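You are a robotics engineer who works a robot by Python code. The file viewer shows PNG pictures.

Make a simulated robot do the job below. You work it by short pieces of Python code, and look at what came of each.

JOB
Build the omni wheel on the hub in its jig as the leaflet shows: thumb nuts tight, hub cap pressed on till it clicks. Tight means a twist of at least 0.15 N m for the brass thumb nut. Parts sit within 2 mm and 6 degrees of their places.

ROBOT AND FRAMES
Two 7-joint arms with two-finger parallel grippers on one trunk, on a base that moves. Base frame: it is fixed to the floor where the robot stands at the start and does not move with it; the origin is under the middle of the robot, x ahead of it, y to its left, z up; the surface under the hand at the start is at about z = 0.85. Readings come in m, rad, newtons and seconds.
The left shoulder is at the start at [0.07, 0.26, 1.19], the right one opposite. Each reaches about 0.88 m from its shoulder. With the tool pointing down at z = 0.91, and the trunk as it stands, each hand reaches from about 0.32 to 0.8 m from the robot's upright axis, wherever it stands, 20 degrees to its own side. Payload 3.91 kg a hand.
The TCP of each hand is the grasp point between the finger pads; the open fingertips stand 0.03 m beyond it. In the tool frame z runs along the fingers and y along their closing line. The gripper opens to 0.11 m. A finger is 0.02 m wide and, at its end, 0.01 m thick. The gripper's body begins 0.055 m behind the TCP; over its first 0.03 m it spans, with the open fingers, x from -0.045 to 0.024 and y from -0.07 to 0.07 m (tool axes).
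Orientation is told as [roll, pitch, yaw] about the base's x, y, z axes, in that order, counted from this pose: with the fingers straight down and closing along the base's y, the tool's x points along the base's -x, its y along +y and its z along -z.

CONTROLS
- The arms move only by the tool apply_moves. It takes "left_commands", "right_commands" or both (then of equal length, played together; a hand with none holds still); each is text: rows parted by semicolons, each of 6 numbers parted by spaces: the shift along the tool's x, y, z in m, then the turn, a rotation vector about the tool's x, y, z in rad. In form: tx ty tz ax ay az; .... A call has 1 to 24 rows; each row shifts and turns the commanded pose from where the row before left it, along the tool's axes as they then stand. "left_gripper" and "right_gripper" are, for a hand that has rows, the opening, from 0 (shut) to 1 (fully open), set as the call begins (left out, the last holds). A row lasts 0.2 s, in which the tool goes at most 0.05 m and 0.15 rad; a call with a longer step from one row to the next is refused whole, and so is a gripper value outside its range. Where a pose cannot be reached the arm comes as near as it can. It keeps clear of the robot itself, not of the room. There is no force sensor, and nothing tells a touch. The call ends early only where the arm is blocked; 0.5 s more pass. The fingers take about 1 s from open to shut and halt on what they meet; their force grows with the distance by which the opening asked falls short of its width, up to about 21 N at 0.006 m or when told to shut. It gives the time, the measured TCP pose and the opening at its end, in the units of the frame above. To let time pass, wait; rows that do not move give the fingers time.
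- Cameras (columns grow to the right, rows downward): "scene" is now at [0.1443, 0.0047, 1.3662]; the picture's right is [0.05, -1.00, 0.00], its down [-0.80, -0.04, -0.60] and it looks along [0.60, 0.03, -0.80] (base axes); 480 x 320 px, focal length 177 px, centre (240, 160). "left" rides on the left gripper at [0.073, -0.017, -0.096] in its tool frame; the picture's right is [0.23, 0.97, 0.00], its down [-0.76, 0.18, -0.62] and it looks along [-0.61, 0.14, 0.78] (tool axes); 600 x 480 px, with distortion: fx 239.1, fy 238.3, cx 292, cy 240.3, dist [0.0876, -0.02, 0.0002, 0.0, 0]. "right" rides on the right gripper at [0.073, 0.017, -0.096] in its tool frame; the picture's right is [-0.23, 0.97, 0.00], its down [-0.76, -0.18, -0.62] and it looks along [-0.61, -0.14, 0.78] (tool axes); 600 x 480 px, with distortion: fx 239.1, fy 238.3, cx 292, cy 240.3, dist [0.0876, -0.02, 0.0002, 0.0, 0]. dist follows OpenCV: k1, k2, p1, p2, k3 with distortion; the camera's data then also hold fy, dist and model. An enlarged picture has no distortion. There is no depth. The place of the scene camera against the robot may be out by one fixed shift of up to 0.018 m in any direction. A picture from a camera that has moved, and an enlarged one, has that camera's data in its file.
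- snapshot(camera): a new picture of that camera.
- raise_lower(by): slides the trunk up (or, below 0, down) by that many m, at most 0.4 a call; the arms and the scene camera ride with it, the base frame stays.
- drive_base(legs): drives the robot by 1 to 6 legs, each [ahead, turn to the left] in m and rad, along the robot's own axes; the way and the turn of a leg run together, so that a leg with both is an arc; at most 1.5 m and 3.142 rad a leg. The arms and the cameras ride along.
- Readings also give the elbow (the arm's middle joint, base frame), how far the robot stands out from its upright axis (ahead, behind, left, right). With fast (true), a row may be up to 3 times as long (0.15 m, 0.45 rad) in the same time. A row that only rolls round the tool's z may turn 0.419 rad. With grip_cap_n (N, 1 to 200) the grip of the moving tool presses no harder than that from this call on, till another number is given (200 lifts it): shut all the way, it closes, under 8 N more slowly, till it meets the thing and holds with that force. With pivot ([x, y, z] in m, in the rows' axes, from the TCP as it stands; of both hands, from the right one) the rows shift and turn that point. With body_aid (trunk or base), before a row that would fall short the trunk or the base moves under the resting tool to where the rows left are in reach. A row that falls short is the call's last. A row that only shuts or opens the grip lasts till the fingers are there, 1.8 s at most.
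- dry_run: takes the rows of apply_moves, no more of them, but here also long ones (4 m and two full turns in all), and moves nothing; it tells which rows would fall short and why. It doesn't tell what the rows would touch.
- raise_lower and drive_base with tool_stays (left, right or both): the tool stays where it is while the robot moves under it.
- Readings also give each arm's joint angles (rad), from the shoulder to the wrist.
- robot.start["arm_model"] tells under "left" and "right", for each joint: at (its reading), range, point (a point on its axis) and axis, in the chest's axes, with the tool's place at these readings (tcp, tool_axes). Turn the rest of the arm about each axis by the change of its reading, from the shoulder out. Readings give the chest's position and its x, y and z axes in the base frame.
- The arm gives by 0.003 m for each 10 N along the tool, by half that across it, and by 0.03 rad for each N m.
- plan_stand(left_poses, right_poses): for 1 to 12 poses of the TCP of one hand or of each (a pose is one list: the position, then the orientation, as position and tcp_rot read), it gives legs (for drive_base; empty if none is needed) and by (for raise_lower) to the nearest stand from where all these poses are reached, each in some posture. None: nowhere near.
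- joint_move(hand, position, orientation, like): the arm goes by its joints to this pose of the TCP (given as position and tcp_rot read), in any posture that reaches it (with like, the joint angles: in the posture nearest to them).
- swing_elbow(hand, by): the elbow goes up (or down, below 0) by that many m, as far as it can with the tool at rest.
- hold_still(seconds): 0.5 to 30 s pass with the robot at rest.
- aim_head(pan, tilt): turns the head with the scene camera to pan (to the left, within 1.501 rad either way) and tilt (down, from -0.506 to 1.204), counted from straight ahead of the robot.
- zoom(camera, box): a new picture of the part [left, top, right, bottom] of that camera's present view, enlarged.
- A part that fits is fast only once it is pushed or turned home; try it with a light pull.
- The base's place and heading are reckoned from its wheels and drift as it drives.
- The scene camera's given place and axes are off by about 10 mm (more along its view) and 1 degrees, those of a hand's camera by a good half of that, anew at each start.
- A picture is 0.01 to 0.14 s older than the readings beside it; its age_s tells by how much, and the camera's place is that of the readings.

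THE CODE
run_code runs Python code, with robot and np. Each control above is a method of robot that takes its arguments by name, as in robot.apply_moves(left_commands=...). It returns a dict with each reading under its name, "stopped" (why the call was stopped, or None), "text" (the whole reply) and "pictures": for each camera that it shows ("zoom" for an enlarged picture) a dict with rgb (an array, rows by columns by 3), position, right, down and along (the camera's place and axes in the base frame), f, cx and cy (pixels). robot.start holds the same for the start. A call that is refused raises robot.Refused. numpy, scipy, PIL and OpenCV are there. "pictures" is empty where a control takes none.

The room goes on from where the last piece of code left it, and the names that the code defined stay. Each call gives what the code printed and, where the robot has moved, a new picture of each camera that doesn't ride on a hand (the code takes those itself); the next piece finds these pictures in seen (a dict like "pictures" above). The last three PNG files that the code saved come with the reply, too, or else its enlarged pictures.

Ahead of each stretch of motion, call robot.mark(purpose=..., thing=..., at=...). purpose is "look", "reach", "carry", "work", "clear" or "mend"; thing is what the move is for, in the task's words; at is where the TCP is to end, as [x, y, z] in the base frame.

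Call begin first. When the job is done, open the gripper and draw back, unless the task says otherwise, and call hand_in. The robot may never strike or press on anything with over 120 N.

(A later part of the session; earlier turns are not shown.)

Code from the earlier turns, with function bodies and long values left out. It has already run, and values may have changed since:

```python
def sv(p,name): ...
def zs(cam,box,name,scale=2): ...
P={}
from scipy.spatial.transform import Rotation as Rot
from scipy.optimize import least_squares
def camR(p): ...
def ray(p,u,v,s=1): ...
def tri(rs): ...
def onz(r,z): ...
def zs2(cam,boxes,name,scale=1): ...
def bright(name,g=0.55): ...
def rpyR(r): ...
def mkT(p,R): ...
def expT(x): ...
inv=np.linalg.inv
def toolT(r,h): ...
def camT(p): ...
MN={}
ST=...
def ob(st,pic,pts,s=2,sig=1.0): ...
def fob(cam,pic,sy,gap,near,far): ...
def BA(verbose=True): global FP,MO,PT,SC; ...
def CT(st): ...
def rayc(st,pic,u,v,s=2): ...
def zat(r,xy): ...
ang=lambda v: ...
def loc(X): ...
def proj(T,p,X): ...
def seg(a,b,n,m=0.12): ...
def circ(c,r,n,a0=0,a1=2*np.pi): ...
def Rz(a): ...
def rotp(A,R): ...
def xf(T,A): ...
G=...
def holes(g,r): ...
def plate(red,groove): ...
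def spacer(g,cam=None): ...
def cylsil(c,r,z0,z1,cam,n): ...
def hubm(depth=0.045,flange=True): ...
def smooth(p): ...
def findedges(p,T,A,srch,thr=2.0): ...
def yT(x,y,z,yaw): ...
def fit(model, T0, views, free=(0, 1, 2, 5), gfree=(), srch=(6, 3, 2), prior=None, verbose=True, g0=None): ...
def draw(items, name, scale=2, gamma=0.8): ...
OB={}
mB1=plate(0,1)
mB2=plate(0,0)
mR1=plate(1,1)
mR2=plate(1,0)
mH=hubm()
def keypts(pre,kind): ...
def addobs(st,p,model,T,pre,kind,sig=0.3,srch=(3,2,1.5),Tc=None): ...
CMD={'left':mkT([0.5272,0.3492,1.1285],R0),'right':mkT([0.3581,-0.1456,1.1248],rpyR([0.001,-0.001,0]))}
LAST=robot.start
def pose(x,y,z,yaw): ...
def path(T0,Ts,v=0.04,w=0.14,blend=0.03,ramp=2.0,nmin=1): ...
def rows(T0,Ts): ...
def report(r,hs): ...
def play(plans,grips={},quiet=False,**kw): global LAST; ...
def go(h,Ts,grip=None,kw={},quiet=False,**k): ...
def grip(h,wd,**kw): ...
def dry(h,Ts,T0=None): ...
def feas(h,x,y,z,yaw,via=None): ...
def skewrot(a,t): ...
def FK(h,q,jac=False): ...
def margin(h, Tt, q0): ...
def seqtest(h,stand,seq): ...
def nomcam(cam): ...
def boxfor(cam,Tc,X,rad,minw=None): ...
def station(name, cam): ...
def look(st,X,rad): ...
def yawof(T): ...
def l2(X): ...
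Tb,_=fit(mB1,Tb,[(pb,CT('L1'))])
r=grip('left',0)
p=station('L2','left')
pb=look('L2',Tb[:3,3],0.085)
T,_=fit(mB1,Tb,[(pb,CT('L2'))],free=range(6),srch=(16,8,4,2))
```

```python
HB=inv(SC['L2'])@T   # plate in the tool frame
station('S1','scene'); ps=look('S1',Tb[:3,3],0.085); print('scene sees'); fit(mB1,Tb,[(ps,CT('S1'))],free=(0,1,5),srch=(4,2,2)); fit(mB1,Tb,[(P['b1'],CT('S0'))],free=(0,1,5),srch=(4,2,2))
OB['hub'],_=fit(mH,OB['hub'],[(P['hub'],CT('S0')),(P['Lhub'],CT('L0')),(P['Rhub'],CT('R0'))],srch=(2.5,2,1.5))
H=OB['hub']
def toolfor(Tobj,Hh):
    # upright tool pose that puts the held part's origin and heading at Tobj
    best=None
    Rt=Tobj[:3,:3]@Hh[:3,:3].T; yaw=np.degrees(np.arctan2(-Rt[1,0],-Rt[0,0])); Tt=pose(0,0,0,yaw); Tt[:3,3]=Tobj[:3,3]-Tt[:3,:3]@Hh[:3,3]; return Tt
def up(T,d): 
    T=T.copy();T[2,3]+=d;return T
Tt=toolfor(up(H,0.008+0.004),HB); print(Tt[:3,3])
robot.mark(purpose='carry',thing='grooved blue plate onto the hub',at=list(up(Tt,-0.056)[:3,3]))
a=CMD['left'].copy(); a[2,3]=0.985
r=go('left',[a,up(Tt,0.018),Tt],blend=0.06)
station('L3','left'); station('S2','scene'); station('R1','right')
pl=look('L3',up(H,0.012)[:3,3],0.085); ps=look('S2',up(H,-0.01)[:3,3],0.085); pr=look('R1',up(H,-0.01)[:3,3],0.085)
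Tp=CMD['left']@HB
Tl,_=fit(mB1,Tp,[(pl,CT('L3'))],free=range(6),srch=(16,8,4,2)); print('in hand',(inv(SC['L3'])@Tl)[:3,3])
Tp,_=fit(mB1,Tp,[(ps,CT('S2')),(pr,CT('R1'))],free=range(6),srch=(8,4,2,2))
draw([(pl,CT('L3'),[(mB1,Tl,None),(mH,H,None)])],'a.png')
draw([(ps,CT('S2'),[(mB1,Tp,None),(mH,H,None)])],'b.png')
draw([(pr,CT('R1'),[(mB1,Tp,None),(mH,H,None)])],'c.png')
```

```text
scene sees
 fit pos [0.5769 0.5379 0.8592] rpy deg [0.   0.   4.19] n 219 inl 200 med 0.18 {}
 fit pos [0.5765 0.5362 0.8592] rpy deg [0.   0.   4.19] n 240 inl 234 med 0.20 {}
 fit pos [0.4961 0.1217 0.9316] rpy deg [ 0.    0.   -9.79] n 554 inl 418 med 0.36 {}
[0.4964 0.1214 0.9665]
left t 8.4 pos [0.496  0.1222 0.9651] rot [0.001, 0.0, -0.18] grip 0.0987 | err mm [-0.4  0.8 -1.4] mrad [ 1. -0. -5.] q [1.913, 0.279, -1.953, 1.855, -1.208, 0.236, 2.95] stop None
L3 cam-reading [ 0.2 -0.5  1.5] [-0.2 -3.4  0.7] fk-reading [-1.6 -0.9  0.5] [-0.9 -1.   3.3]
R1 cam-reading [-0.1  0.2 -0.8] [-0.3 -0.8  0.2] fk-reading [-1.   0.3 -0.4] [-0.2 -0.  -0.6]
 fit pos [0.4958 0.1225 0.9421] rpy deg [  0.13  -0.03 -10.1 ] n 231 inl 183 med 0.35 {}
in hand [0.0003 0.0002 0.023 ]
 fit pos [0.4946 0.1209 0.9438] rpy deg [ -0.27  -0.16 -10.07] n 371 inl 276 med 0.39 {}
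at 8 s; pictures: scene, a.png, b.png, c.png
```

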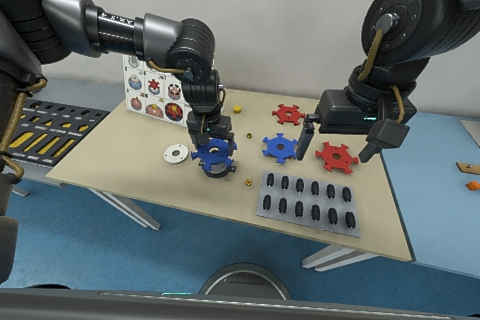

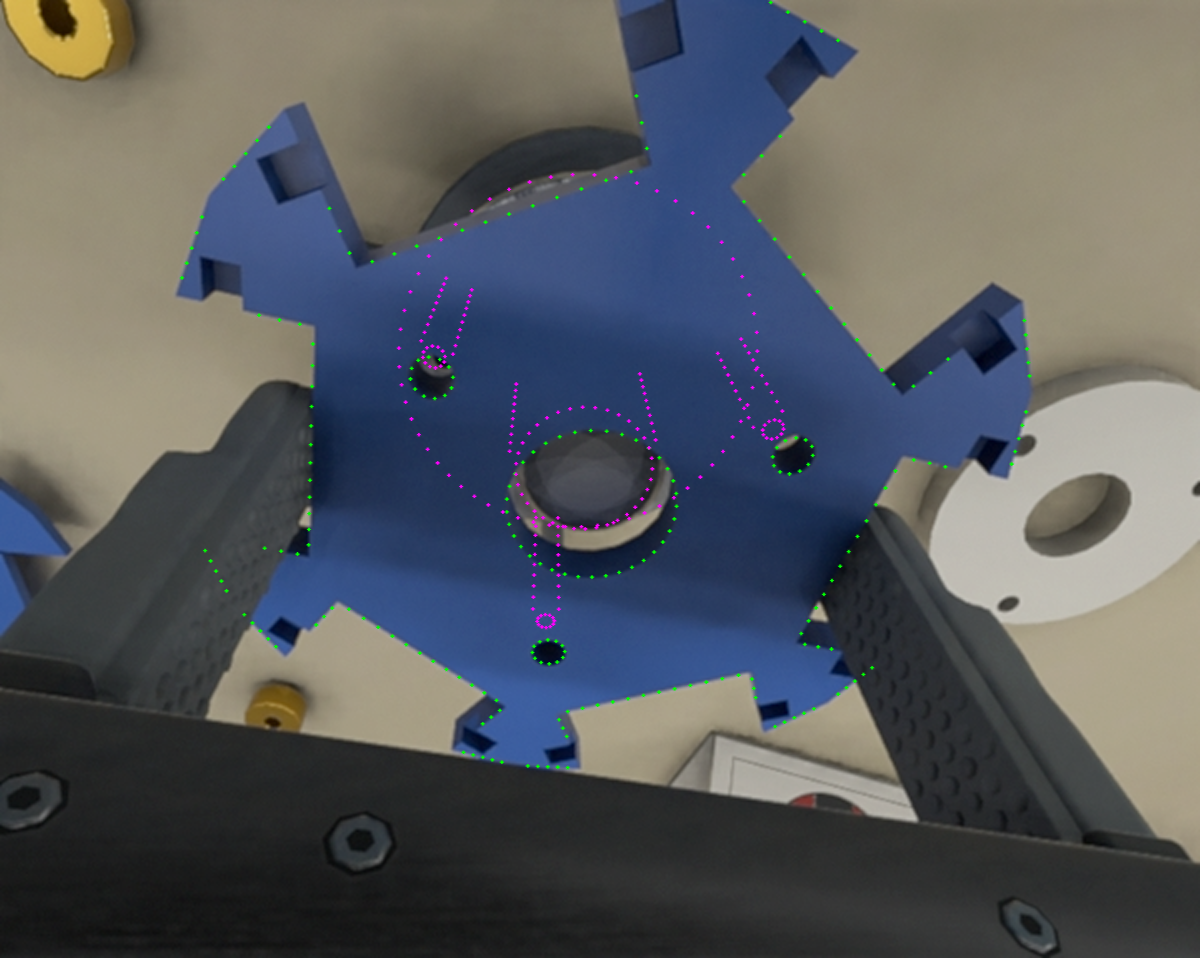

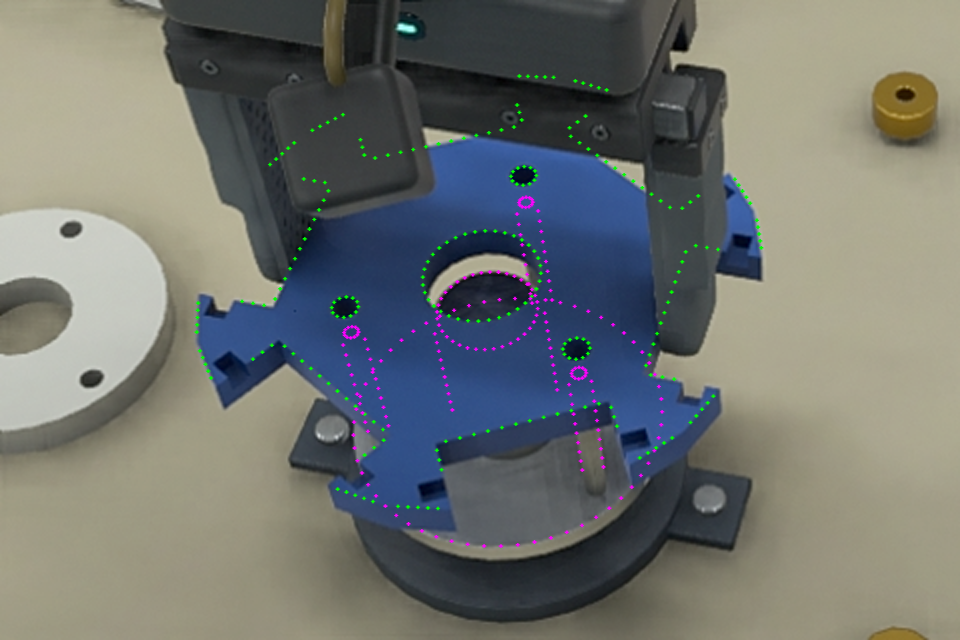

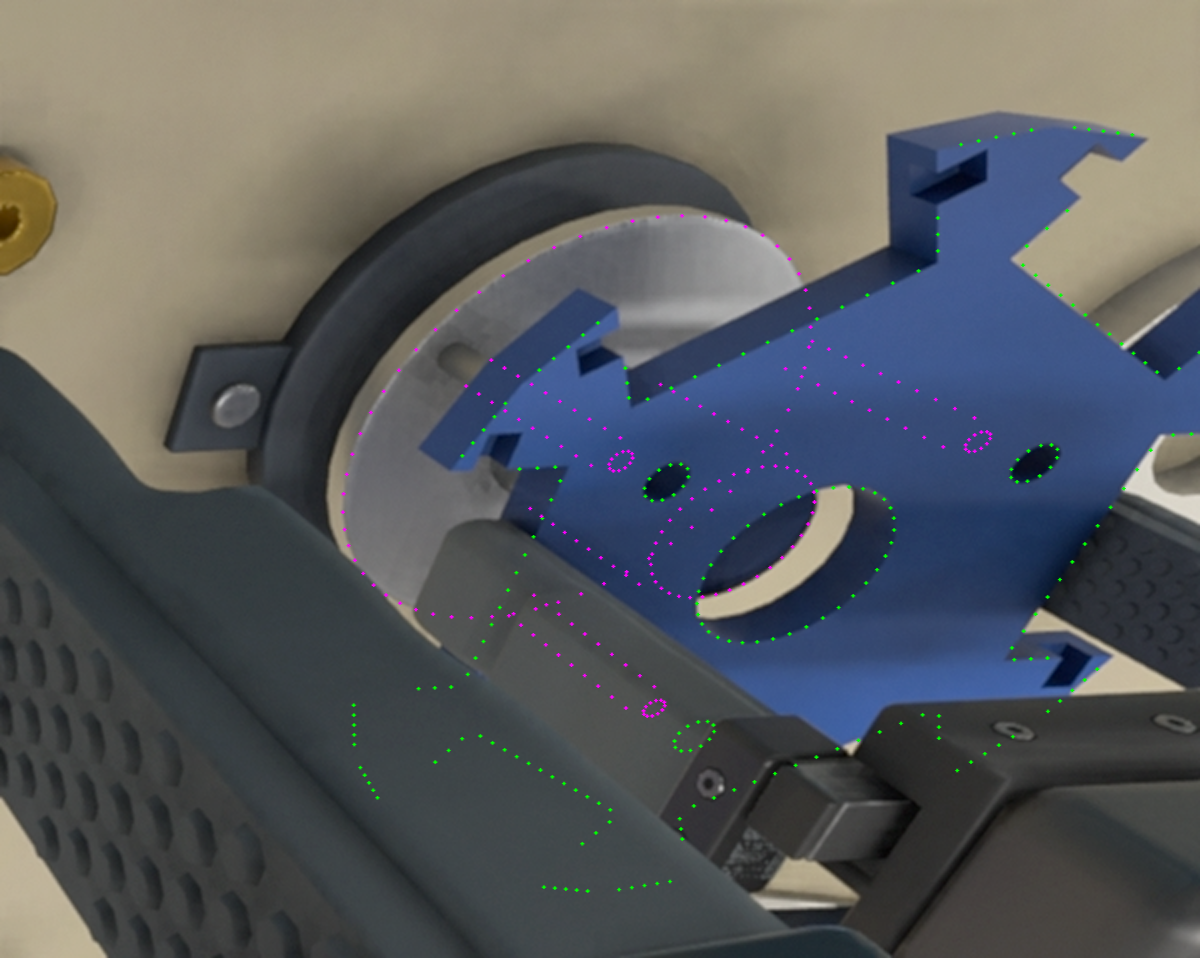

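```python
def localize(st,items,srch=(8,4,2,2),prior=(0.0015,0.003),verbose=True):
    T0=ST[st]['T']; M=MO[ST[st]['cam']]; D=inv(T0)@SC[st]; x=np.r_[D[:3,3],Rot.from_matrix(D[:3,:3]).as_rotvec()]
    items=[i for i in items if i[0] is not None]
    for s in srch:
        Tc=T0@expT(x)@M; A=[xf(T,m(G,(inv(T)@Tc)[:3,3])) for p,m,T in items]; E=[findedges(p,Tc,a,s) for (p,m,T),a in zip(items,A)]
        def res(x):
            Tc=T0@expT(x)@M
            return np.concatenate([((proj(Tc,p,a[:,:3])-e)*n).sum(1)[ok] for (p,m,T),a,(e,n,ok) in zip(items,A,E)]+[x/np.repeat(prior,3)*0.7])
        o=least_squares(res,x,x_scale=0.001,loss='cauchy',f_scale=max(0.4,s/6)); x=o.x
    SC[st]=T0@expT(x)
    if verbose:
        k=0;inf=[]
        for e,n,ok in E: f=np.abs(o.fun[k:k+ok.sum()]); k+=ok.sum(); inf.append('%d/%d'%((f<0.8).sum(),len(ok)))
        print(st,'shift mm',((SC[st][:3,3]-T0[:3,3])*1000).round(2),'mrad',(Rot.from_matrix(SC[st][:3,:3]@T0[:3,:3].T).as_rotvec()*1000).round(1),inf)
def nutm(g,cam=None):
    R=g.get('nutR',0.011); L=[seg(R*np.array([np.cos(a),np.sin(a),0]),R*np.array([np.cos(a+np.pi/6),np.sin(a+np.pi/6),0]),3,0.25) for a in np.arange(12)*np.pi/6]
    return np.vstack(L+[circ([0,0,0],g.get('nuth',0.003),12)])
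G['nutR']=0.0108;G['nuth']=0.003
VV=dict(sp=(spacer,[('sp','S0'),('Lsp','L0')]),b2=(mB2,[('b2','S0'),('Rpl','R0')]),r2=(mR2,[('r2','S0'),('Rpl','R0')]))
for k,(m,v) in VV.items(): OB[k],_=fit(m,OB[k],[(P[a],CT(b)) for a,b in v],srch=(3,2,2))
for k,v in dict(n1=[('rol','S0'),('Rnut','R0')],n2=[('nut','S0'),('Rnut','R0'),('Lnut','L0')],n3=[('nut','S0'),('Lnut','L0')]).items():
    OB[k],_=fit(nutm,yT(*PT[k],0),[(P[a],CT(b)) for a,b in v],srch=(3,2,2),gfree=('nutR','nuth'),prior=[0.0003]*3+[1,1,1])
MOD=dict(sp=spacer,b2=mB2,r2=mR2,r1=mR1,n1=nutm,n2=nutm,n3=nutm,hub=mH,b1=mB1)
RAD=dict(sp=0.05,b2=0.08,r2=0.08,r1=0.08,n1=0.025,n2=0.025,n3=0.025,hub=0.06,b1=0.08)
def marks(st,names): return [(look(st,OB[n][:3,3],RAD[n]),MOD[n],OB[n]) for n in names]
localize('S2',marks('S2',['sp','b2','r2','n1','n2'])+[(ps,mH,H)],srch=(4,2,2))
localize('R1',marks('R1',['b2','r2','n1','n2'])+[(pr,mH,H)],srch=(4,2,2))
ml=marks('L3',['sp','b2','n1','n2'])
localize('L3',ml+[(pl,mH,H)],srch=(10,6,3,2))
Tp,_=fit(mB1,Tp,[(ps,CT('S2')),(pr,CT('R1'))],free=range(6),srch=(4,2,2))
print((CT('L3')@inv(MO['left'])@HB)[:3,3]); Tl,_=fit(mB1,Tp,[(pl,CT('L3'))],free=range(6),srch=(8,4,2))
```

```text
fit pos [0.5405 0.2807 0.8616] rpy deg [ 0.    0.   -9.75] n 288 inl 286 med 0.10 {}
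 fit pos [ 0.5853 -0.1071  0.867 ] rpy deg [ 0.    0.   -3.28] n 543 inl 485 med 0.26 {}
 fit pos [ 0.5496 -0.3039  0.8665] rpy deg [  0.     0.   -10.44] n 547 inl 501 med 0.23 {}
 fit pos [0.4312 0.0086 0.8638] rpy deg [0.   0.   9.41] n 102 inl 92 med 0.17 {'nutR': 11.1, 'nuth': 3.17}
 fit pos [0.6465 0.0117 0.8635] rpy deg [0.   0.   0.96] n 150 inl 128 med 0.23 {'nutR': 11.06, 'nuth': 2.94}
 fit pos [0.6953 0.1038 0.8636] rpy deg [ 0.    0.   -5.56] n 102 inl 91 med 0.18 {'nutR': 11.03, 'nuth': 3.02}
S2 shift mm [0. 0. 0.] mrad [ 0. -0.  0.] ['139/144', '214/276', '244/276', '23/48', '28/48', '51/212']
R1 shift mm [0. 0. 0.] mrad [-0. -0.  0.] ['174/276', '139/276', '28/48', '13/48', '35/212']
L3 shift mm [ 0. -0.  0.] mrad [-0. -0.  0.] ['67/144', '26/276', '7/48', '2/48', '23/212']
 fit pos [0.4946 0.1209 0.9438] rpy deg [ -0.27  -0.16 -10.07] n 371 inl 273 med 0.39 {}
[0.4957 0.1225 0.9422]
 fit pos [0.4958 0.1225 0.9421] rpy deg [  0.14  -0.03 -10.09] n 231 inl 182 med 0.35 {}
at 8 s; pictures: 360_zoom.png, 361_zoom.png, 362_zoom.png
```

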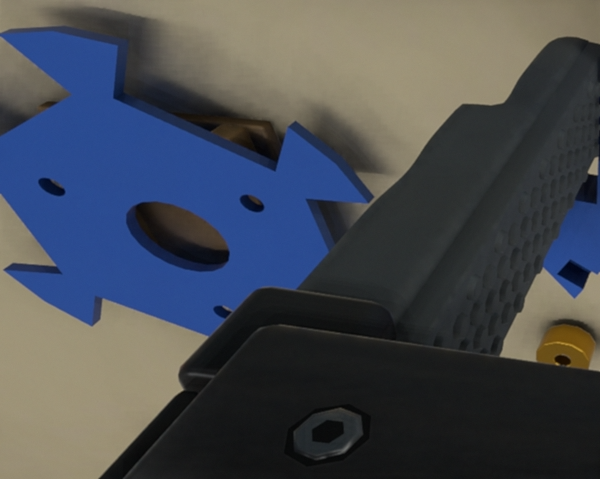

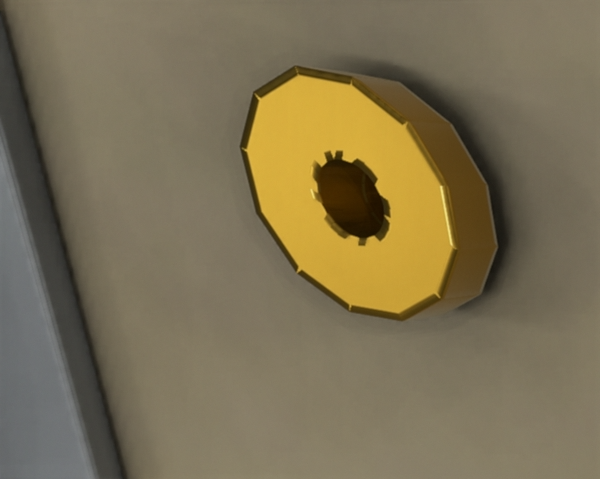

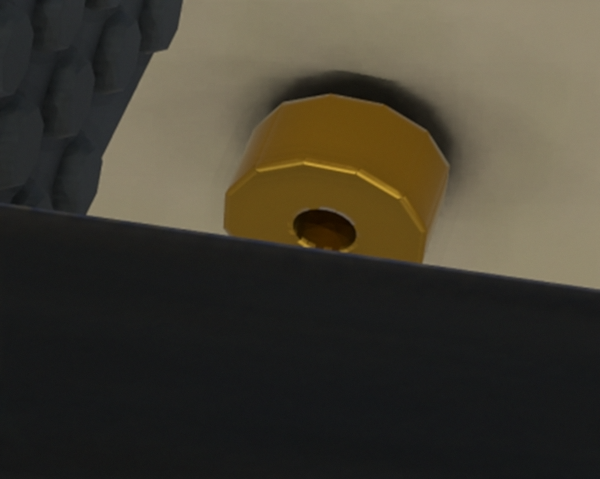

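```python
_ls=least_squares
def lsq(res,x0,**k):
    x0=np.array(x0,float); k.pop('x_scale',None)
    o=_ls(lambda d:res(x0+d*1e-3),np.zeros(len(x0)),**k); o.x=x0+o.x*1e-3; o.jac=o.jac*1e3; return o
least_squares=lsq
G['nutR']=0.01105
ms=marks('S2',['sp','b2','r2','n1','n2']); mr=marks('R1',['b2','r2','n1','n2'])
localize('S2',ms+[(ps,mH,H)],srch=(4,2,2))
localize('R1',mr+[(pr,mH,H)],srch=(4,2,2))
localize('L3',ml+[(pl,mH,H)],srch=(14,10,6,3,2))
Tp,_=fit(mB1,Tp,[(ps,CT('S2')),(pr,CT('R1'))],free=range(6),srch=(4,2,2))
Tl,_=fit(mB1,Tp,[(pl,CT('L3'))],free=range(6),srch=(8,4,2))
print(H[:3,3],CMD['left'][:3,3],SC['L3'][:3,3])
draw([(ml[i][0],CT('L3'),[(ml[i][1],ml[i][2],None)]) for i in (0,2)],'a.png',1)
```

```text
S2 shift mm [-0.08  0.49 -0.25] mrad [-0.4 -0.5 -0.1] ['144/144', '253/276', '264/276', '28/48', '35/48', '49/212']
R1 shift mm [ 0.09 -0.7  -0.32] mrad [ 1.1 -1.2  1.3] ['259/276', '245/276', '19/48', '29/48', '35/212']
L3 shift mm [-0.67 -1.37  0.98] mrad [ 0.6 -3.3  2.6] ['125/144', '174/276', '15/48', '19/48', '35/212']
 fit pos [0.4951 0.1213 0.9432] rpy deg [ -0.06  -0.26 -10.  ] n 371 inl 296 med 0.29 {}
 fit pos [0.4952 0.1212 0.9431] rpy deg [ 0.2  -0.21 -9.95] n 231 inl 183 med 0.35 {}
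[0.4961 0.1217 0.9316] [0.4964 0.1214 0.9665] [0.4953 0.1208 0.9661]
at 8 s; pictures: a.png
```

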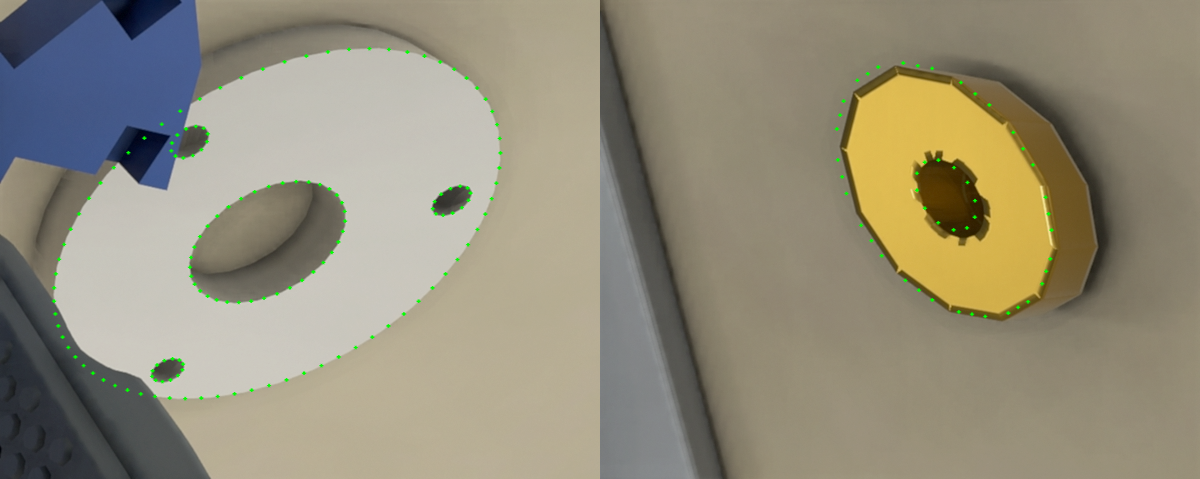

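```python
def shifted(T,d,dyaw=0,about=None):
    T=T.copy(); R=Rz(np.radians(dyaw)); c=T[:3,3] if about is None else np.array(about)
    T[:3,3]=c+R@(T[:3,3]-c)+np.array(d); T[:3,:3]=R@T[:3,:3]; return T
def inhand(h,model,Hh,rad=0.085,srch=(10,5,3,2),free=range(6),name=None,prior=None):
    # pose of the held part in the tool frame, from the hand camera alone
    Tc=MO[h]; p=robot.zoom(camera=h,box=boxfor(h,Tc,Hh[:3,3],rad))['pictures']['zoom']
    T,_=fit(model,Hh,[(p,Tc)],free=free,srch=srch,verbose=False,prior=prior)
    print('in hand mm',(T[:3,3]*1000).round(2),'change deg',np.degrees(Rot.from_matrix(T[:3,:3]@Hh[:3,:3].T).as_rotvec()).round(2))
    if name: draw([(p,Tc,[(model,T,None)])],name,1)
    return T,p
a=shifted(CMD['left'],[0.001,0.00045,-0.002],0.18)
r=go('left',[a,up(a,-0.012)],v=0.005,blend=0.001)
T,p=inhand('left',mB1,HB,name='a.png')
```

```text
left t 9.9 pos [0.4982 0.1224 0.9531] rot [0.003, 0.001, -0.168] grip 0.0987 | err mm [0.8 0.6 0.6] mrad [3. 0. 4.] q [1.885, 0.274, -1.963, 1.836, -1.203, 0.216, 2.943] stop None
in hand mm [ 0.27  0.25 22.98] change deg [-0.03  0.13  0.01]
at 10 s; pictures: scene, a.png
```

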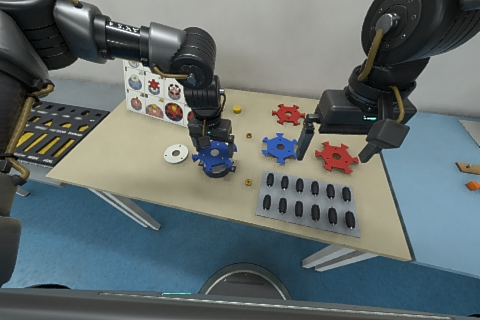

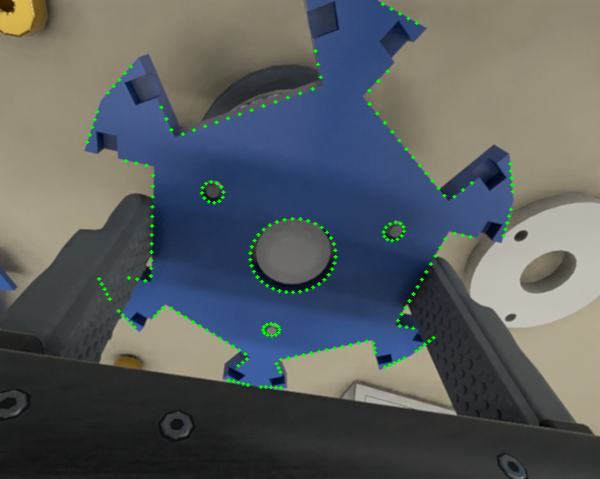

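```python
r=go('left',[up(CMD['left'],-0.0412)],v=0.012)
T,p=inhand('left',mB1,HB)
station('L4','left')
pl=look('L4',up(H,-0.03)[:3,3],0.06)
Th,_=fit(hubm(0.04,False),H,[(pl,CT('L4'))],free=range(6),srch=(14,8,4,2),prior=[0.003]*3+[0.003]*3)
Tl=SC['L4']@T
print('plate in hub',(inv(Th)@Tl)[:3,3], yawof(inv(Th)@Tl))
draw([(pl,CT('L4'),[(mB1,Tl,None),(hubm(0.04,False),Th,None)])],'a.png')
```

```text
left t 11.4 pos [0.4977 0.1218 0.9121] rot [0.001, 0.001, -0.168] grip 0.0987 | err mm [ 0.3 -0.   0.8] mrad [1. 1. 4.] q [1.815, 0.262, -2.009, 1.815, -1.155, 0.145, 2.93] stop None
in hand mm [ 0.36  0.3  22.99] change deg [ 0.05 -0.02 -0.03]
L4 cam-reading [ 0.7  0.6 -2.7] [-0.2 -0.1 -2.6] fk-reading [-0.1  0.4 -1.3] [-0.3  2.6 -3.2]
 fit pos [0.4962 0.1223 0.9322] rpy deg [ 0.17 -0.7  -9.49] n 135 inl 93 med 0.36 {}
plate in hub [ 0.0007 -0.     -0.0431] 0.10796043368296841
at 11 s; pictures: scene, a.png
```

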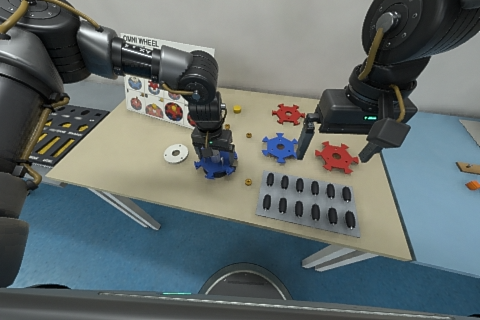

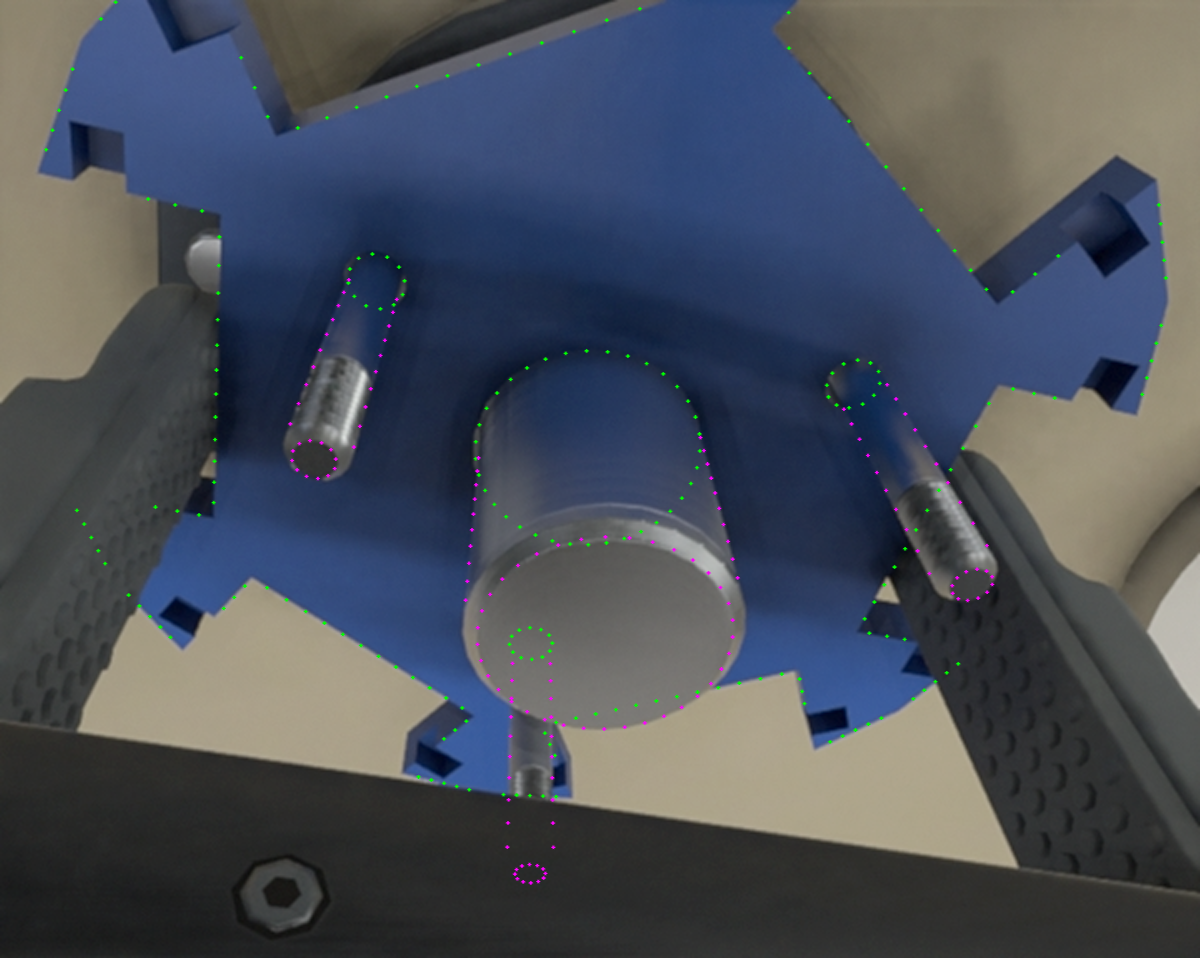

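```python
robot.mark(purpose='clear',thing='grooved blue plate',at=[0.52,0.40,1.12])
grip('left',0.11)
r=go('left',[up(CMD['left'],0.10),pose(0.52,0.40,1.12,-25)],blend=0.05)
station('S3','scene'); station('R2','right'); station('L5','left')
localize('S3',marks('S3',['sp','b2','r2','r1','hub']),srch=(4,2,2))
localize('R2',marks('R2',['b2','r2','hub']),srch=(4,2,2))
localize('L5',marks('L5',['sp','b2','hub']),srch=(10,6,4,2))
vs=[(look(s,up(H,-0.03)[:3,3],0.08),CT(s)) for s in('S3','R2','L5')]
OB['b1'],_=fit(mB1,up(H,-0.0435),vs,free=range(6),srch=(5,3,2))
draw([(p,Tc,[(mB1,OB['b1'],None),(hubm(0.04,False),H,None)]) for p,Tc in vs],'a.png',1)
```

```text
left t 12.2 pos [0.4987 0.1214 0.91  ] rot [0.001, 0.001, -0.168] grip 0.11 | err mm [ 1.3 -0.4 -1.3] mrad [1. 1. 4.] q [1.815, 0.262, -2.009, 1.813, -1.154, 0.143, 2.93] stop None
left t 15.0 pos [0.5181 0.3983 1.1202] rot [-0.005, 0.001, -0.436] grip 0.11 | err mm [-1.9 -1.7  0.2] mrad [-4.  3.  0.] q [2.41, 0.7, -2.36, 1.66, -1.344, 0.592, 1.911] stop None
R2 cam-reading [-0.1  0.2 -0.7] [ 0.4 -0.7 -0. ] fk-reading [-0.4 -0.4 -0.1] [ 0.4 -0.1 -0.7]
L5 cam-reading [ 1.2 -0.6 -1.1] [ 3.  -1.2 -2. ] fk-reading [ 0.2 -1.7  0.6] [ 1.2 -0.5 -0.5]
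S3 shift mm [1.54 1.05 1.15] mrad [-1.   2.9 -0.6] ['144/144', '243/276', '266/276', '218/240', '96/212']
R2 shift mm [-0.32 -1.43  0.13] mrad [ 3.3 -1.   2.6] ['261/276', '245/276', '114/212']
L5 shift mm [-2.11 -1.23  1.33] mrad [ 5.  -6.9  1.1] ['123/144', '153/276', '103/212']
 fit pos [0.4969 0.1214 0.8893] rpy deg [ 0.12  0.11 -9.52] n 652 inl 400 med 0.52 {}
at 15 s; pictures: scene, a.png
```

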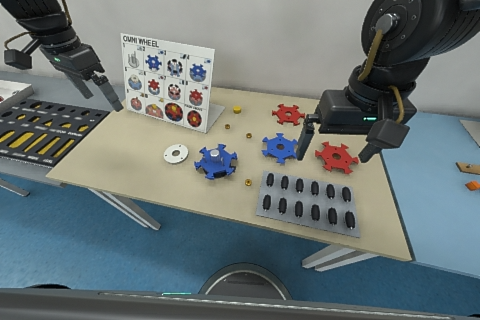

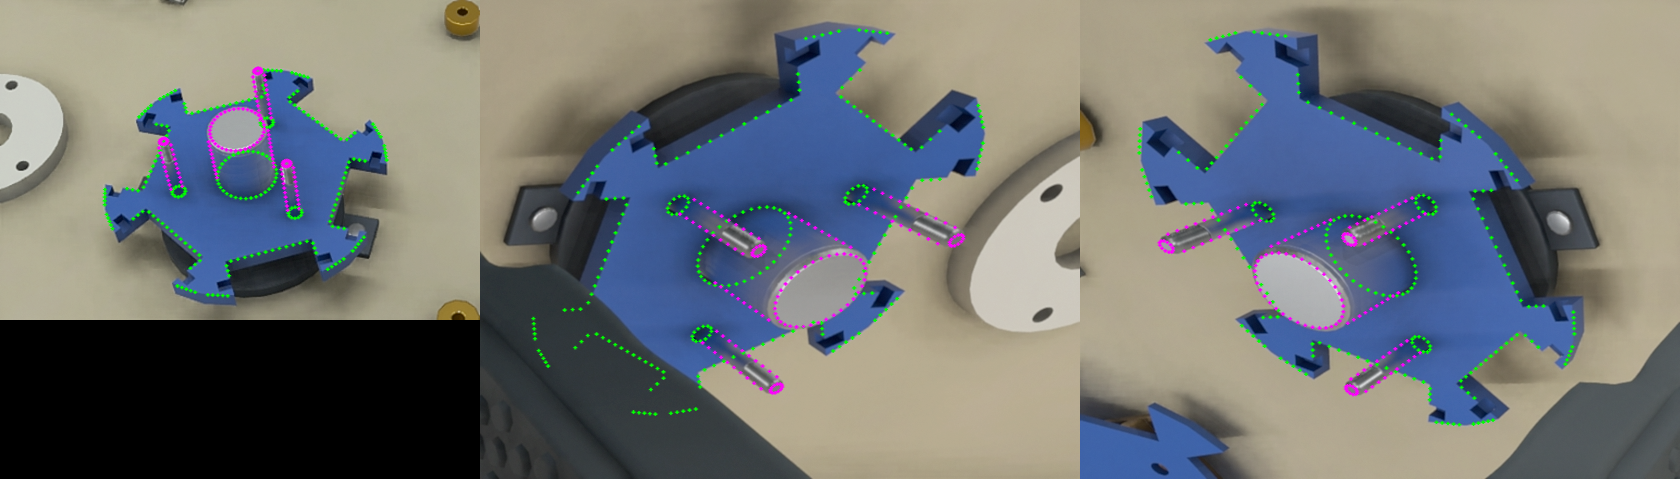

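```python
p=zs('scene',[118,42,172,122],'a.png',3)
def platebot(red):
    def f(g,cam):
        A=plate(red,0)(g)[:6*34]; n=np.stack([A[:,4],-A[:,3]],1)
        # outward normals
        L=[]
        for a,nn in zip(A,n):
            q=a[:2]+0.001*nn; k=np.round((np.arctan2(q[1],q[0])-(0 if red else np.pi/6))/(np.pi/3)); v=Rz(-(k*np.pi/3+(0 if red else np.pi/6)))[:2,:2]@q
            ins=(v[0]<0.05) or (abs(v[1])>0.022 and np.hypot(*v)<0.0725)
            if ins: nn=-nn
            d=cam[:2]-a[:2]
            if nn@d/np.linalg.norm(d)>0.5: L.append(a-[0,0,g['th'],0,0,0])
        return np.array(L)
    return f
def fixed(model,T,Tc):
    A=model(dict(G,th=0),(inv(T)@Tc)[:3,3]); return lambda g,cam=None:A-np.array([0,0,g['th'],0,0,0])
G['th']=0.0088
for p_,Tc in vs+[(P['b1'],CT('S0'))]:
    T0=OB['b1'] if p_ is not P['b1'] else Tb
    T1,_=fit(mB1,T0,[(p_,Tc)],free=range(6),srch=(3,2,2),prior=[0.003]*3+[0.003]*3,verbose=False)
    fit(fixed(platebot(0),T1,Tc),T1,[(p_,Tc)],free=(),gfree=('th',),srch=(4,2,2))
for k,m,red,st,pk,th in [('b2',mB2,0,'S0','b2',0.0035),('r2',mR2,1,'S0','r2',0.0035),('r1',mR1,1,'S0','r1',0.009)]:
    T1,_=fit(m,OB[k],[(P[pk],CT(st))],free=range(6),srch=(3,2,2),prior=[0.003]*3+[0.003]*3,verbose=False)
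    fit(fixed(platebot(red),T1,CT(st)),T1,[(P[pk],CT(st))],free=(),gfree=('th',),srch=(3,2,2),g0=dict(G,th=th))
G.update(rl=0.0205,r0=0.011,r1=0.008,pl=0.027,pr=0.002)
def roller(g,cam):
    # axis along x; outline of the barrel, its end rims, and the pins
    L=[]; D=np.hypot(cam[1],cam[2]); u=np.array([0,cam[1],cam[2]])/D; v=np.array([0,-u[2],u[1]]); ex=np.array([1.,0,0])
    def sil(x,r,dr,s):
        c=np.clip((r+dr*(cam[0]-x))/D,-0.95,0.95); e=c*u+s*np.sqrt(1-c*c)*v; t=ex+dr*e
        return np.r_[x*ex+r*e,t/np.linalg.norm(t)]
    for s in(1,-1):
        for x in np.linspace(-0.92,0.92,14)*g['rl']:
            k=(g['r0']-g['r1'])/g['rl']**2; L.append(sil(x,g['r0']-k*x*x,-2*k*x,s))
        for e in(1,-1):
            for x in(0.0232,0.0245,0.0258): L.append(sil(e*x,g['pr'],0,s))
            for a in(0.55,0.8,1.05):
                w=u if e*cam[0]<0.0205 else -u
                L.append(np.r_[e*g['rl']*ex+g['r1']*(np.cos(a)*w+s*np.sin(a)*v),-np.sin(a)*w+s*np.cos(a)*v])
            for a in(0.15,0.5):
                w=u if e*cam[0]<0.027 else -u
                L.append(np.r_[e*g['pl']*ex+g['pr']*(np.cos(a)*w+s*np.sin(a)*v),-np.sin(a)*w+s*np.cos(a)*v])
    return np.array(L)
ex=Rz(np.radians(-9.8))[:,0]; ey=Rz(np.radians(-9.8))[:,1]
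RO={}
Vr=[(P['rol'],CT('S0')),(P['Rrol'],CT('R0'))]
for n,c0 in [('n0',(0.3341,-0.0442)),('n1',(0.3261,-0.0904)),('f0',(0.4138,-0.0577)),('f1',(0.4059,-0.1042))]:
    RO[n],g=fit(roller,yT(*(np.r_[c0,0.866]+0.027*ex),np.radians(-9.8)),Vr,gfree=('rl','r0','r1','pl','pr'),srch=(8,5,3,2))
draw([(P['Rrol'],CT('R0'),[(roller,RO[n],g) for n in RO])],'b.png')
```

```text
fit pos [0.4984 0.1219 0.8876] rpy deg [-0.01  0.14 -9.48] n 54 inl 53 med 0.25 {'th': 9.67}
 fit pos [0.497  0.1218 0.8889] rpy deg [ 0.03 -0.11 -9.44] n 43 inl 41 med 0.20 {'th': 9.81}
 fit pos [0.4971 0.1202 0.8879] rpy deg [ 0.21 -0.29 -9.45] n 56 inl 54 med 0.24 {'th': 9.75}
 fit pos [0.5775 0.5374 0.858 ] rpy deg [-0.01 -0.06  4.17] n 61 inl 54 med 0.15 {'th': 9.68}
 fit pos [ 0.5865 -0.1074  0.8657] rpy deg [-0.03 -0.08 -3.28] n 61 inl 58 med 0.14 {'th': 3.88}
 fit pos [ 0.5501 -0.3043  0.8659] rpy deg [  0.05  -0.04 -10.42] n 68 inl 67 med 0.16 {'th': 3.78}
 fit pos [ 0.795  -0.1616  0.8578] rpy deg [-0.08 -0.11 54.33] n 62 inl 59 med 0.12 {'th': 9.62}
 fit pos [ 0.3608 -0.0489  0.8678] rpy deg [ 0.    0.   -9.92] n 118 inl 103 med 0.13 {'rl': 20.87, 'r0': 11.82, 'r1': 8.8, 'pl': 26.28, 'pr': 0.93}
 fit pos [ 0.3527 -0.0951  0.868 ] rpy deg [ 0.    0.   -9.87] n 118 inl 106 med 0.13 {'rl': 20.87, 'r0': 11.79, 'r1': 8.77, 'pl': 26.34, 'pr': 1.1}
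 fit pos [ 0.4396 -0.0626  0.8677] rpy deg [ 0.    0.   -9.71] n 115 inl 103 med 0.13 {'rl': 20.83, 'r0': 11.81, 'r1': 8.81, 'pl': 25.12, 'pr': 2.49}
 fit pos [ 0.4315 -0.1088  0.8678] rpy deg [ 0.    0.   -9.87] n 116 inl 106 med 0.14 {'rl': 20.8, 'r0': 11.77, 'r1': 8.85, 'pl': 25.27, 'pr': 2.52}
at 15 s; pictures: a.png, b.png
```

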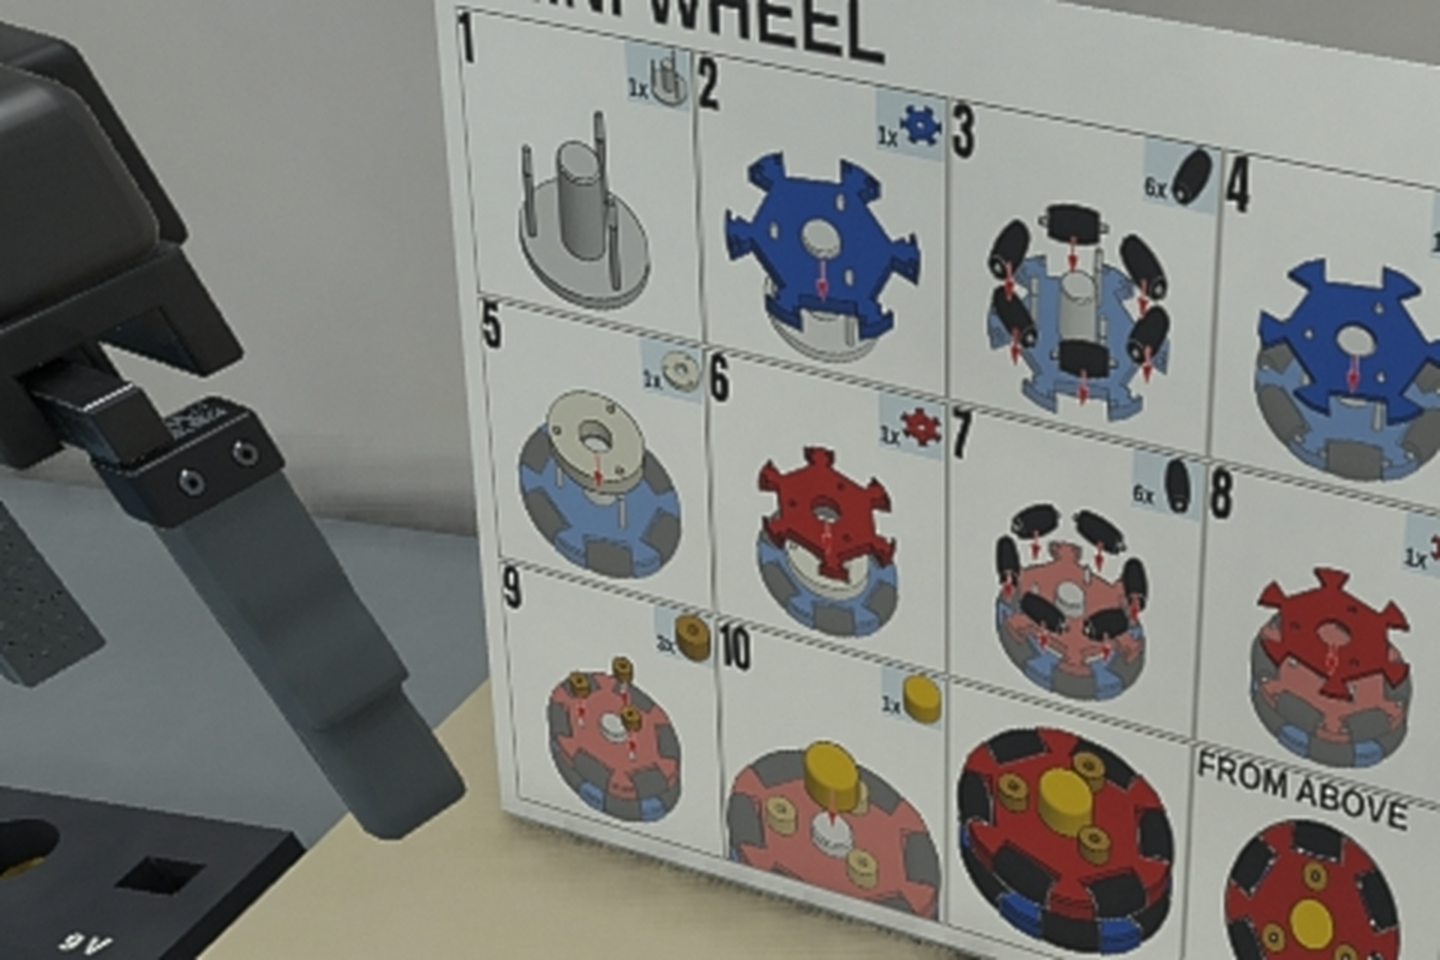

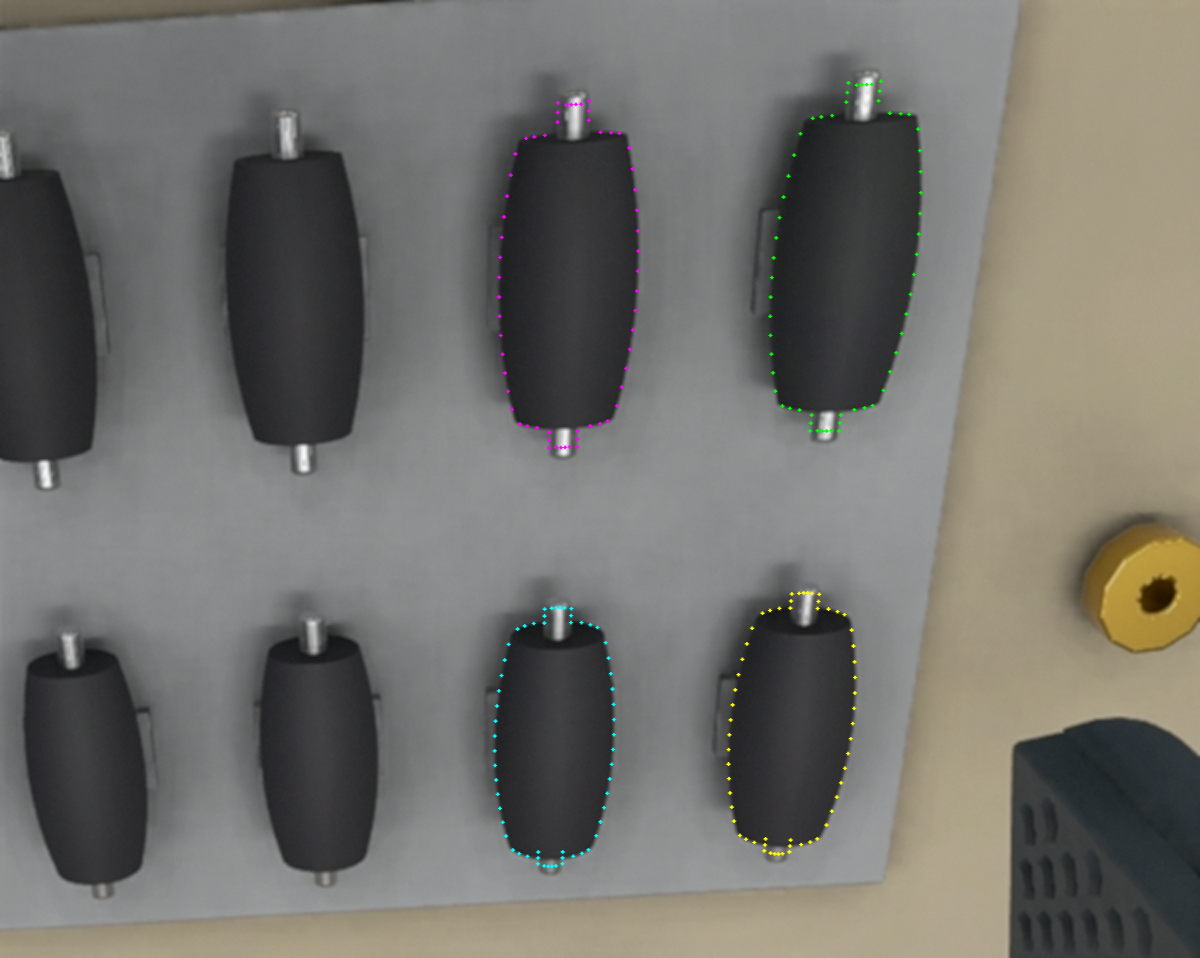

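```python
G.update(rl=0.02085,r0=0.0118,r1=0.0088,pl=0.0273,pr=0.002,th=0.0097)
_roller=roller
def roller(g,cam):
    A=_roller(g,cam); return A[np.abs(A[:,0])<0.0225]   # barrel only; the shiny pins mislead
du=(RO['n1'][:3,3]-RO['n0'][:3,3]); dv=RO['f0'][:3,3]-RO['n0'][:3,3]
for i in range(6):
    for rw,o in(('n',0),('f',1)):
        T0=yT(*(RO['n0'][:3,3]*[1,1,0]+[0,0,0.8678]+(i*du+o*dv)*[1,1,0]),np.radians(-9.8)) if (i,o)!=(0,0) else RO['n0']
        Vr=[(P['rol'],CT('S0')),(P['Rrol'],CT('R0'))] if i<3 else [(P['rol2'],CT('S0')),(P['Rrol2'],CT('R0'))]
        print(rw,i,end=''); RO[rw+str(i)],_=fit(roller,T0,Vr,srch=(10,6,3,2))
robot.mark(purpose='reach',thing='rollers: a stand from which the tray and all pockets are in reach',at=[0.359,-0.146,1.125])
r=robot.raise_lower(by=0.21,tool_stays='both'); LAST=r; report(r,['left','right']); print(r['chest position'])
r=robot.drive_base(legs=[[0,0.349]],tool_stays='both'); LAST=r; report(r,['left','right']); print(r['text'])
```

```text
n 0 fit pos [ 0.3608 -0.0489  0.8677] rpy deg [ 0.    0.   -9.89] n 80 inl 79 med 0.12 {}
f 0 fit pos [ 0.4396 -0.0626  0.8676] rpy deg [ 0.    0.   -9.81] n 80 inl 78 med 0.09 {}
n 1 fit pos [ 0.3527 -0.0951  0.8678] rpy deg [ 0.    0.   -9.87] n 80 inl 80 med 0.15 {}
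f 1 fit pos [ 0.4316 -0.1088  0.8677] rpy deg [ 0.    0.   -9.86] n 80 inl 80 med 0.10 {}
n 2 fit pos [ 0.3447 -0.1413  0.8679] rpy deg [ 0.    0.   -9.85] n 80 inl 80 med 0.18 {}
f 2 fit pos [ 0.4235 -0.155   0.8677] rpy deg [ 0.   0.  -9.9] n 80 inl 80 med 0.11 {}
n 3 fit pos [ 0.3366 -0.1875  0.8679] rpy deg [ 0.   0.  -9.8] n 80 inl 80 med 0.14 {}
f 3 fit pos [ 0.4155 -0.2013  0.8677] rpy deg [ 0.    0.   -9.91] n 80 inl 79 med 0.10 {}
n 4 fit pos [ 0.3286 -0.2337  0.868 ] rpy deg [ 0.    0.   -9.88] n 80 inl 78 med 0.12 {}
f 4 fit pos [ 0.4074 -0.2475  0.8678] rpy deg [ 0.    0.   -9.93] n 80 inl 78 med 0.08 {}
n 5 fit pos [ 0.3206 -0.28    0.8679] rpy deg [ 0.    0.   -9.94] n 80 inl 76 med 0.16 {}
f 5 fit pos [ 0.3994 -0.2939  0.8676] rpy deg [ 0.    0.   -9.94] n 80 inl 77 med 0.09 {}
left t 18.6 pos [0.5191 0.3971 1.119 ] rot [-0.002, 0.002, -0.435] grip 0.11 | err mm [-0.9 -2.9 -1. ] mrad [-1.  3.  1.] q [1.997, 0.771, -2.388, 1.74, -1.023, 0.216, 2.04] stop None
right t 18.6 pos [ 0.3581 -0.1455  1.1228] rot [0.002, -0.001, 0.0] grip 0.1099 | err mm [ 0.   0.1 -2. ] mrad [1. 0. 0.] q [1.798, 0.325, -1.922, 2.388, -1.225, -0.049, -2.695] stop None
[-0.0004, 0.0011, 1.3987]
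left t 20.7 pos [0.5171 0.4006 1.1194] rot [-0.002, 0.0, -0.433] grip 0.11 | err mm [-2.9  0.6 -0.6] mrad [-2.  1.  3.] q [1.934, 0.606, -2.323, 1.623, -1.019, 0.271, 2.005] stop None
right t 20.7 pos [ 0.358  -0.1447  1.1261] rot [0.003, -0.003, 0.003] grip 0.1099 | err mm [-0.1  0.9  1.3] mrad [ 2. -2.  3.] q [1.805, 0.422, -1.941, 2.503, -1.236, -0.089, -2.58] stop None
clock: 20.7
left_position: [0.5171, 0.4006, 1.1194]
left_tcp_rot: [-0.002, 0.0, -0.433]
left_grip_width: 0.11
left_joint angles: [1.934, 0.606, -2.323, 1.623, -1.019, 0.271, 2.005]
left_elbow: [0.3274, 0.4939, 1.4946]
right_position: [0.358, -0.1447, 1.1261]
right_tcp_rot: [0.003, -0.003, 0.003]
right_grip_width: 0.1099
right_joint angles: [1.805, 0.422, -1.941, 2.503, -1.236, -0.089, -2.58]
right_elbow: [0.4611, -0.3408, 1.4698]
trunk travel left (down, up): [-0.909, 0.031]
robot x, y, heading: [-0.003, -0.001, 0.112]
stands out: [0.612, 0.284, 0.542, 0.467]
chest position: [-0.0005, 0.0016, 1.3986]
chest axes: [[0.9937, 0.112, -0.0001], [-0.112, 0.9937, -0.0005], [0.0001, 0.0005, 1.0]]
head pan, tilt: [0.049, 0.923]
cut short: leg 1
at 21 s; pictures: scene
```

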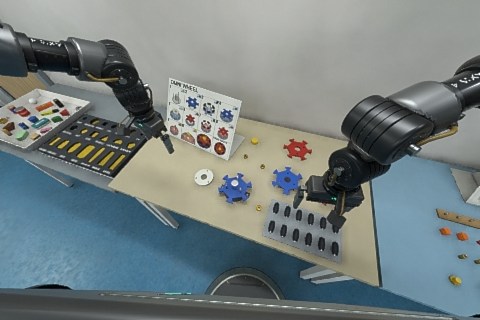

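```python
r=robot.drive_base(legs=[[0,0.237]],tool_stays='left'); LAST=r; print(r['text'])
station('S4','scene'); station('R3','right'); station('L6','left')
mHs=hubm(0.04,False); MOD['hub']=mHs
localize('R3',marks('R3',['b2','r2','hub','b1']),srch=(30,20,10,6,3,2),prior=(0.004,0.01))
localize('L6',marks('L6',['sp','b2','hub','b1']),srch=(30,20,10,6,3,2),prior=(0.004,0.01))
ms=marks('S4',['sp','b2','r2','r1','hub','b1'])
localize('S4',ms,srch=(20,10,6,3,2),prior=(0.004,0.01))
sv(ST['R3']['pic'],'a.png')
```

```text
clock: 23.6
left_position: [0.5165, 0.402, 1.1208]
left_tcp_rot: [-0.003, 0.006, -0.431]
left_grip_width: 0.11
left_joint angles: [1.847, 0.225, -2.274, 1.293, -1.018, 0.429, 1.878]
left_elbow: [0.2977, 0.4537, 1.4809]
right_position: [0.3826, -0.0547, 1.124]
right_tcp_rot: [0.003, -0.002, 0.245]
right_grip_width: 0.1099
right_joint angles: [1.801, 0.424, -1.934, 2.501, -1.241, -0.084, -2.581]
right_elbow: [0.5288, -0.2202, 1.4681]
trunk travel left (down, up): [-0.908, 0.032]
robot x, y, heading: [-0.0, 0.0008, 0.349]
stands out: [0.681, 0.284, 0.404, 0.468]
chest position: [0.0002, -0.0004, 1.397]
chest axes: [[0.9381, 0.3464, -0.0002], [-0.3464, 0.9381, 0.0], [0.0002, 0.0, 1.0]]
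head pan, tilt: [0.049, 0.923]
R3 cam-reading [ 0.5  1.1 -0.1] [-1.5  0.2  2.7] fk-reading [-0.1 -0.1 -0.6] [-1.2  1.8  2. ]
L6 cam-reading [-1.  -0.7 -0.6] [-2.  -2.6  0.7] fk-reading [-0.  -0.7 -0.3] [ 0.3 -2.5  0.1]
R3 shift mm [-0.34 -2.3   0.75] mrad [2.6 0.4 3.6] ['262/276', '204/276', '54/152', '119/240']
L6 shift mm [-2.15 -1.81  0.95] mrad [ 2.4 -7.3  0.5] ['128/144', '157/276', '103/152', '143/240']
S4 shift mm [-1.43  4.49 -0.03] mrad [-2.  -0.7 -1.9] ['142/144', '90/276', '230/276', '41/240', '112/152', '195/240']
at 24 s; pictures: scene, a.png
```

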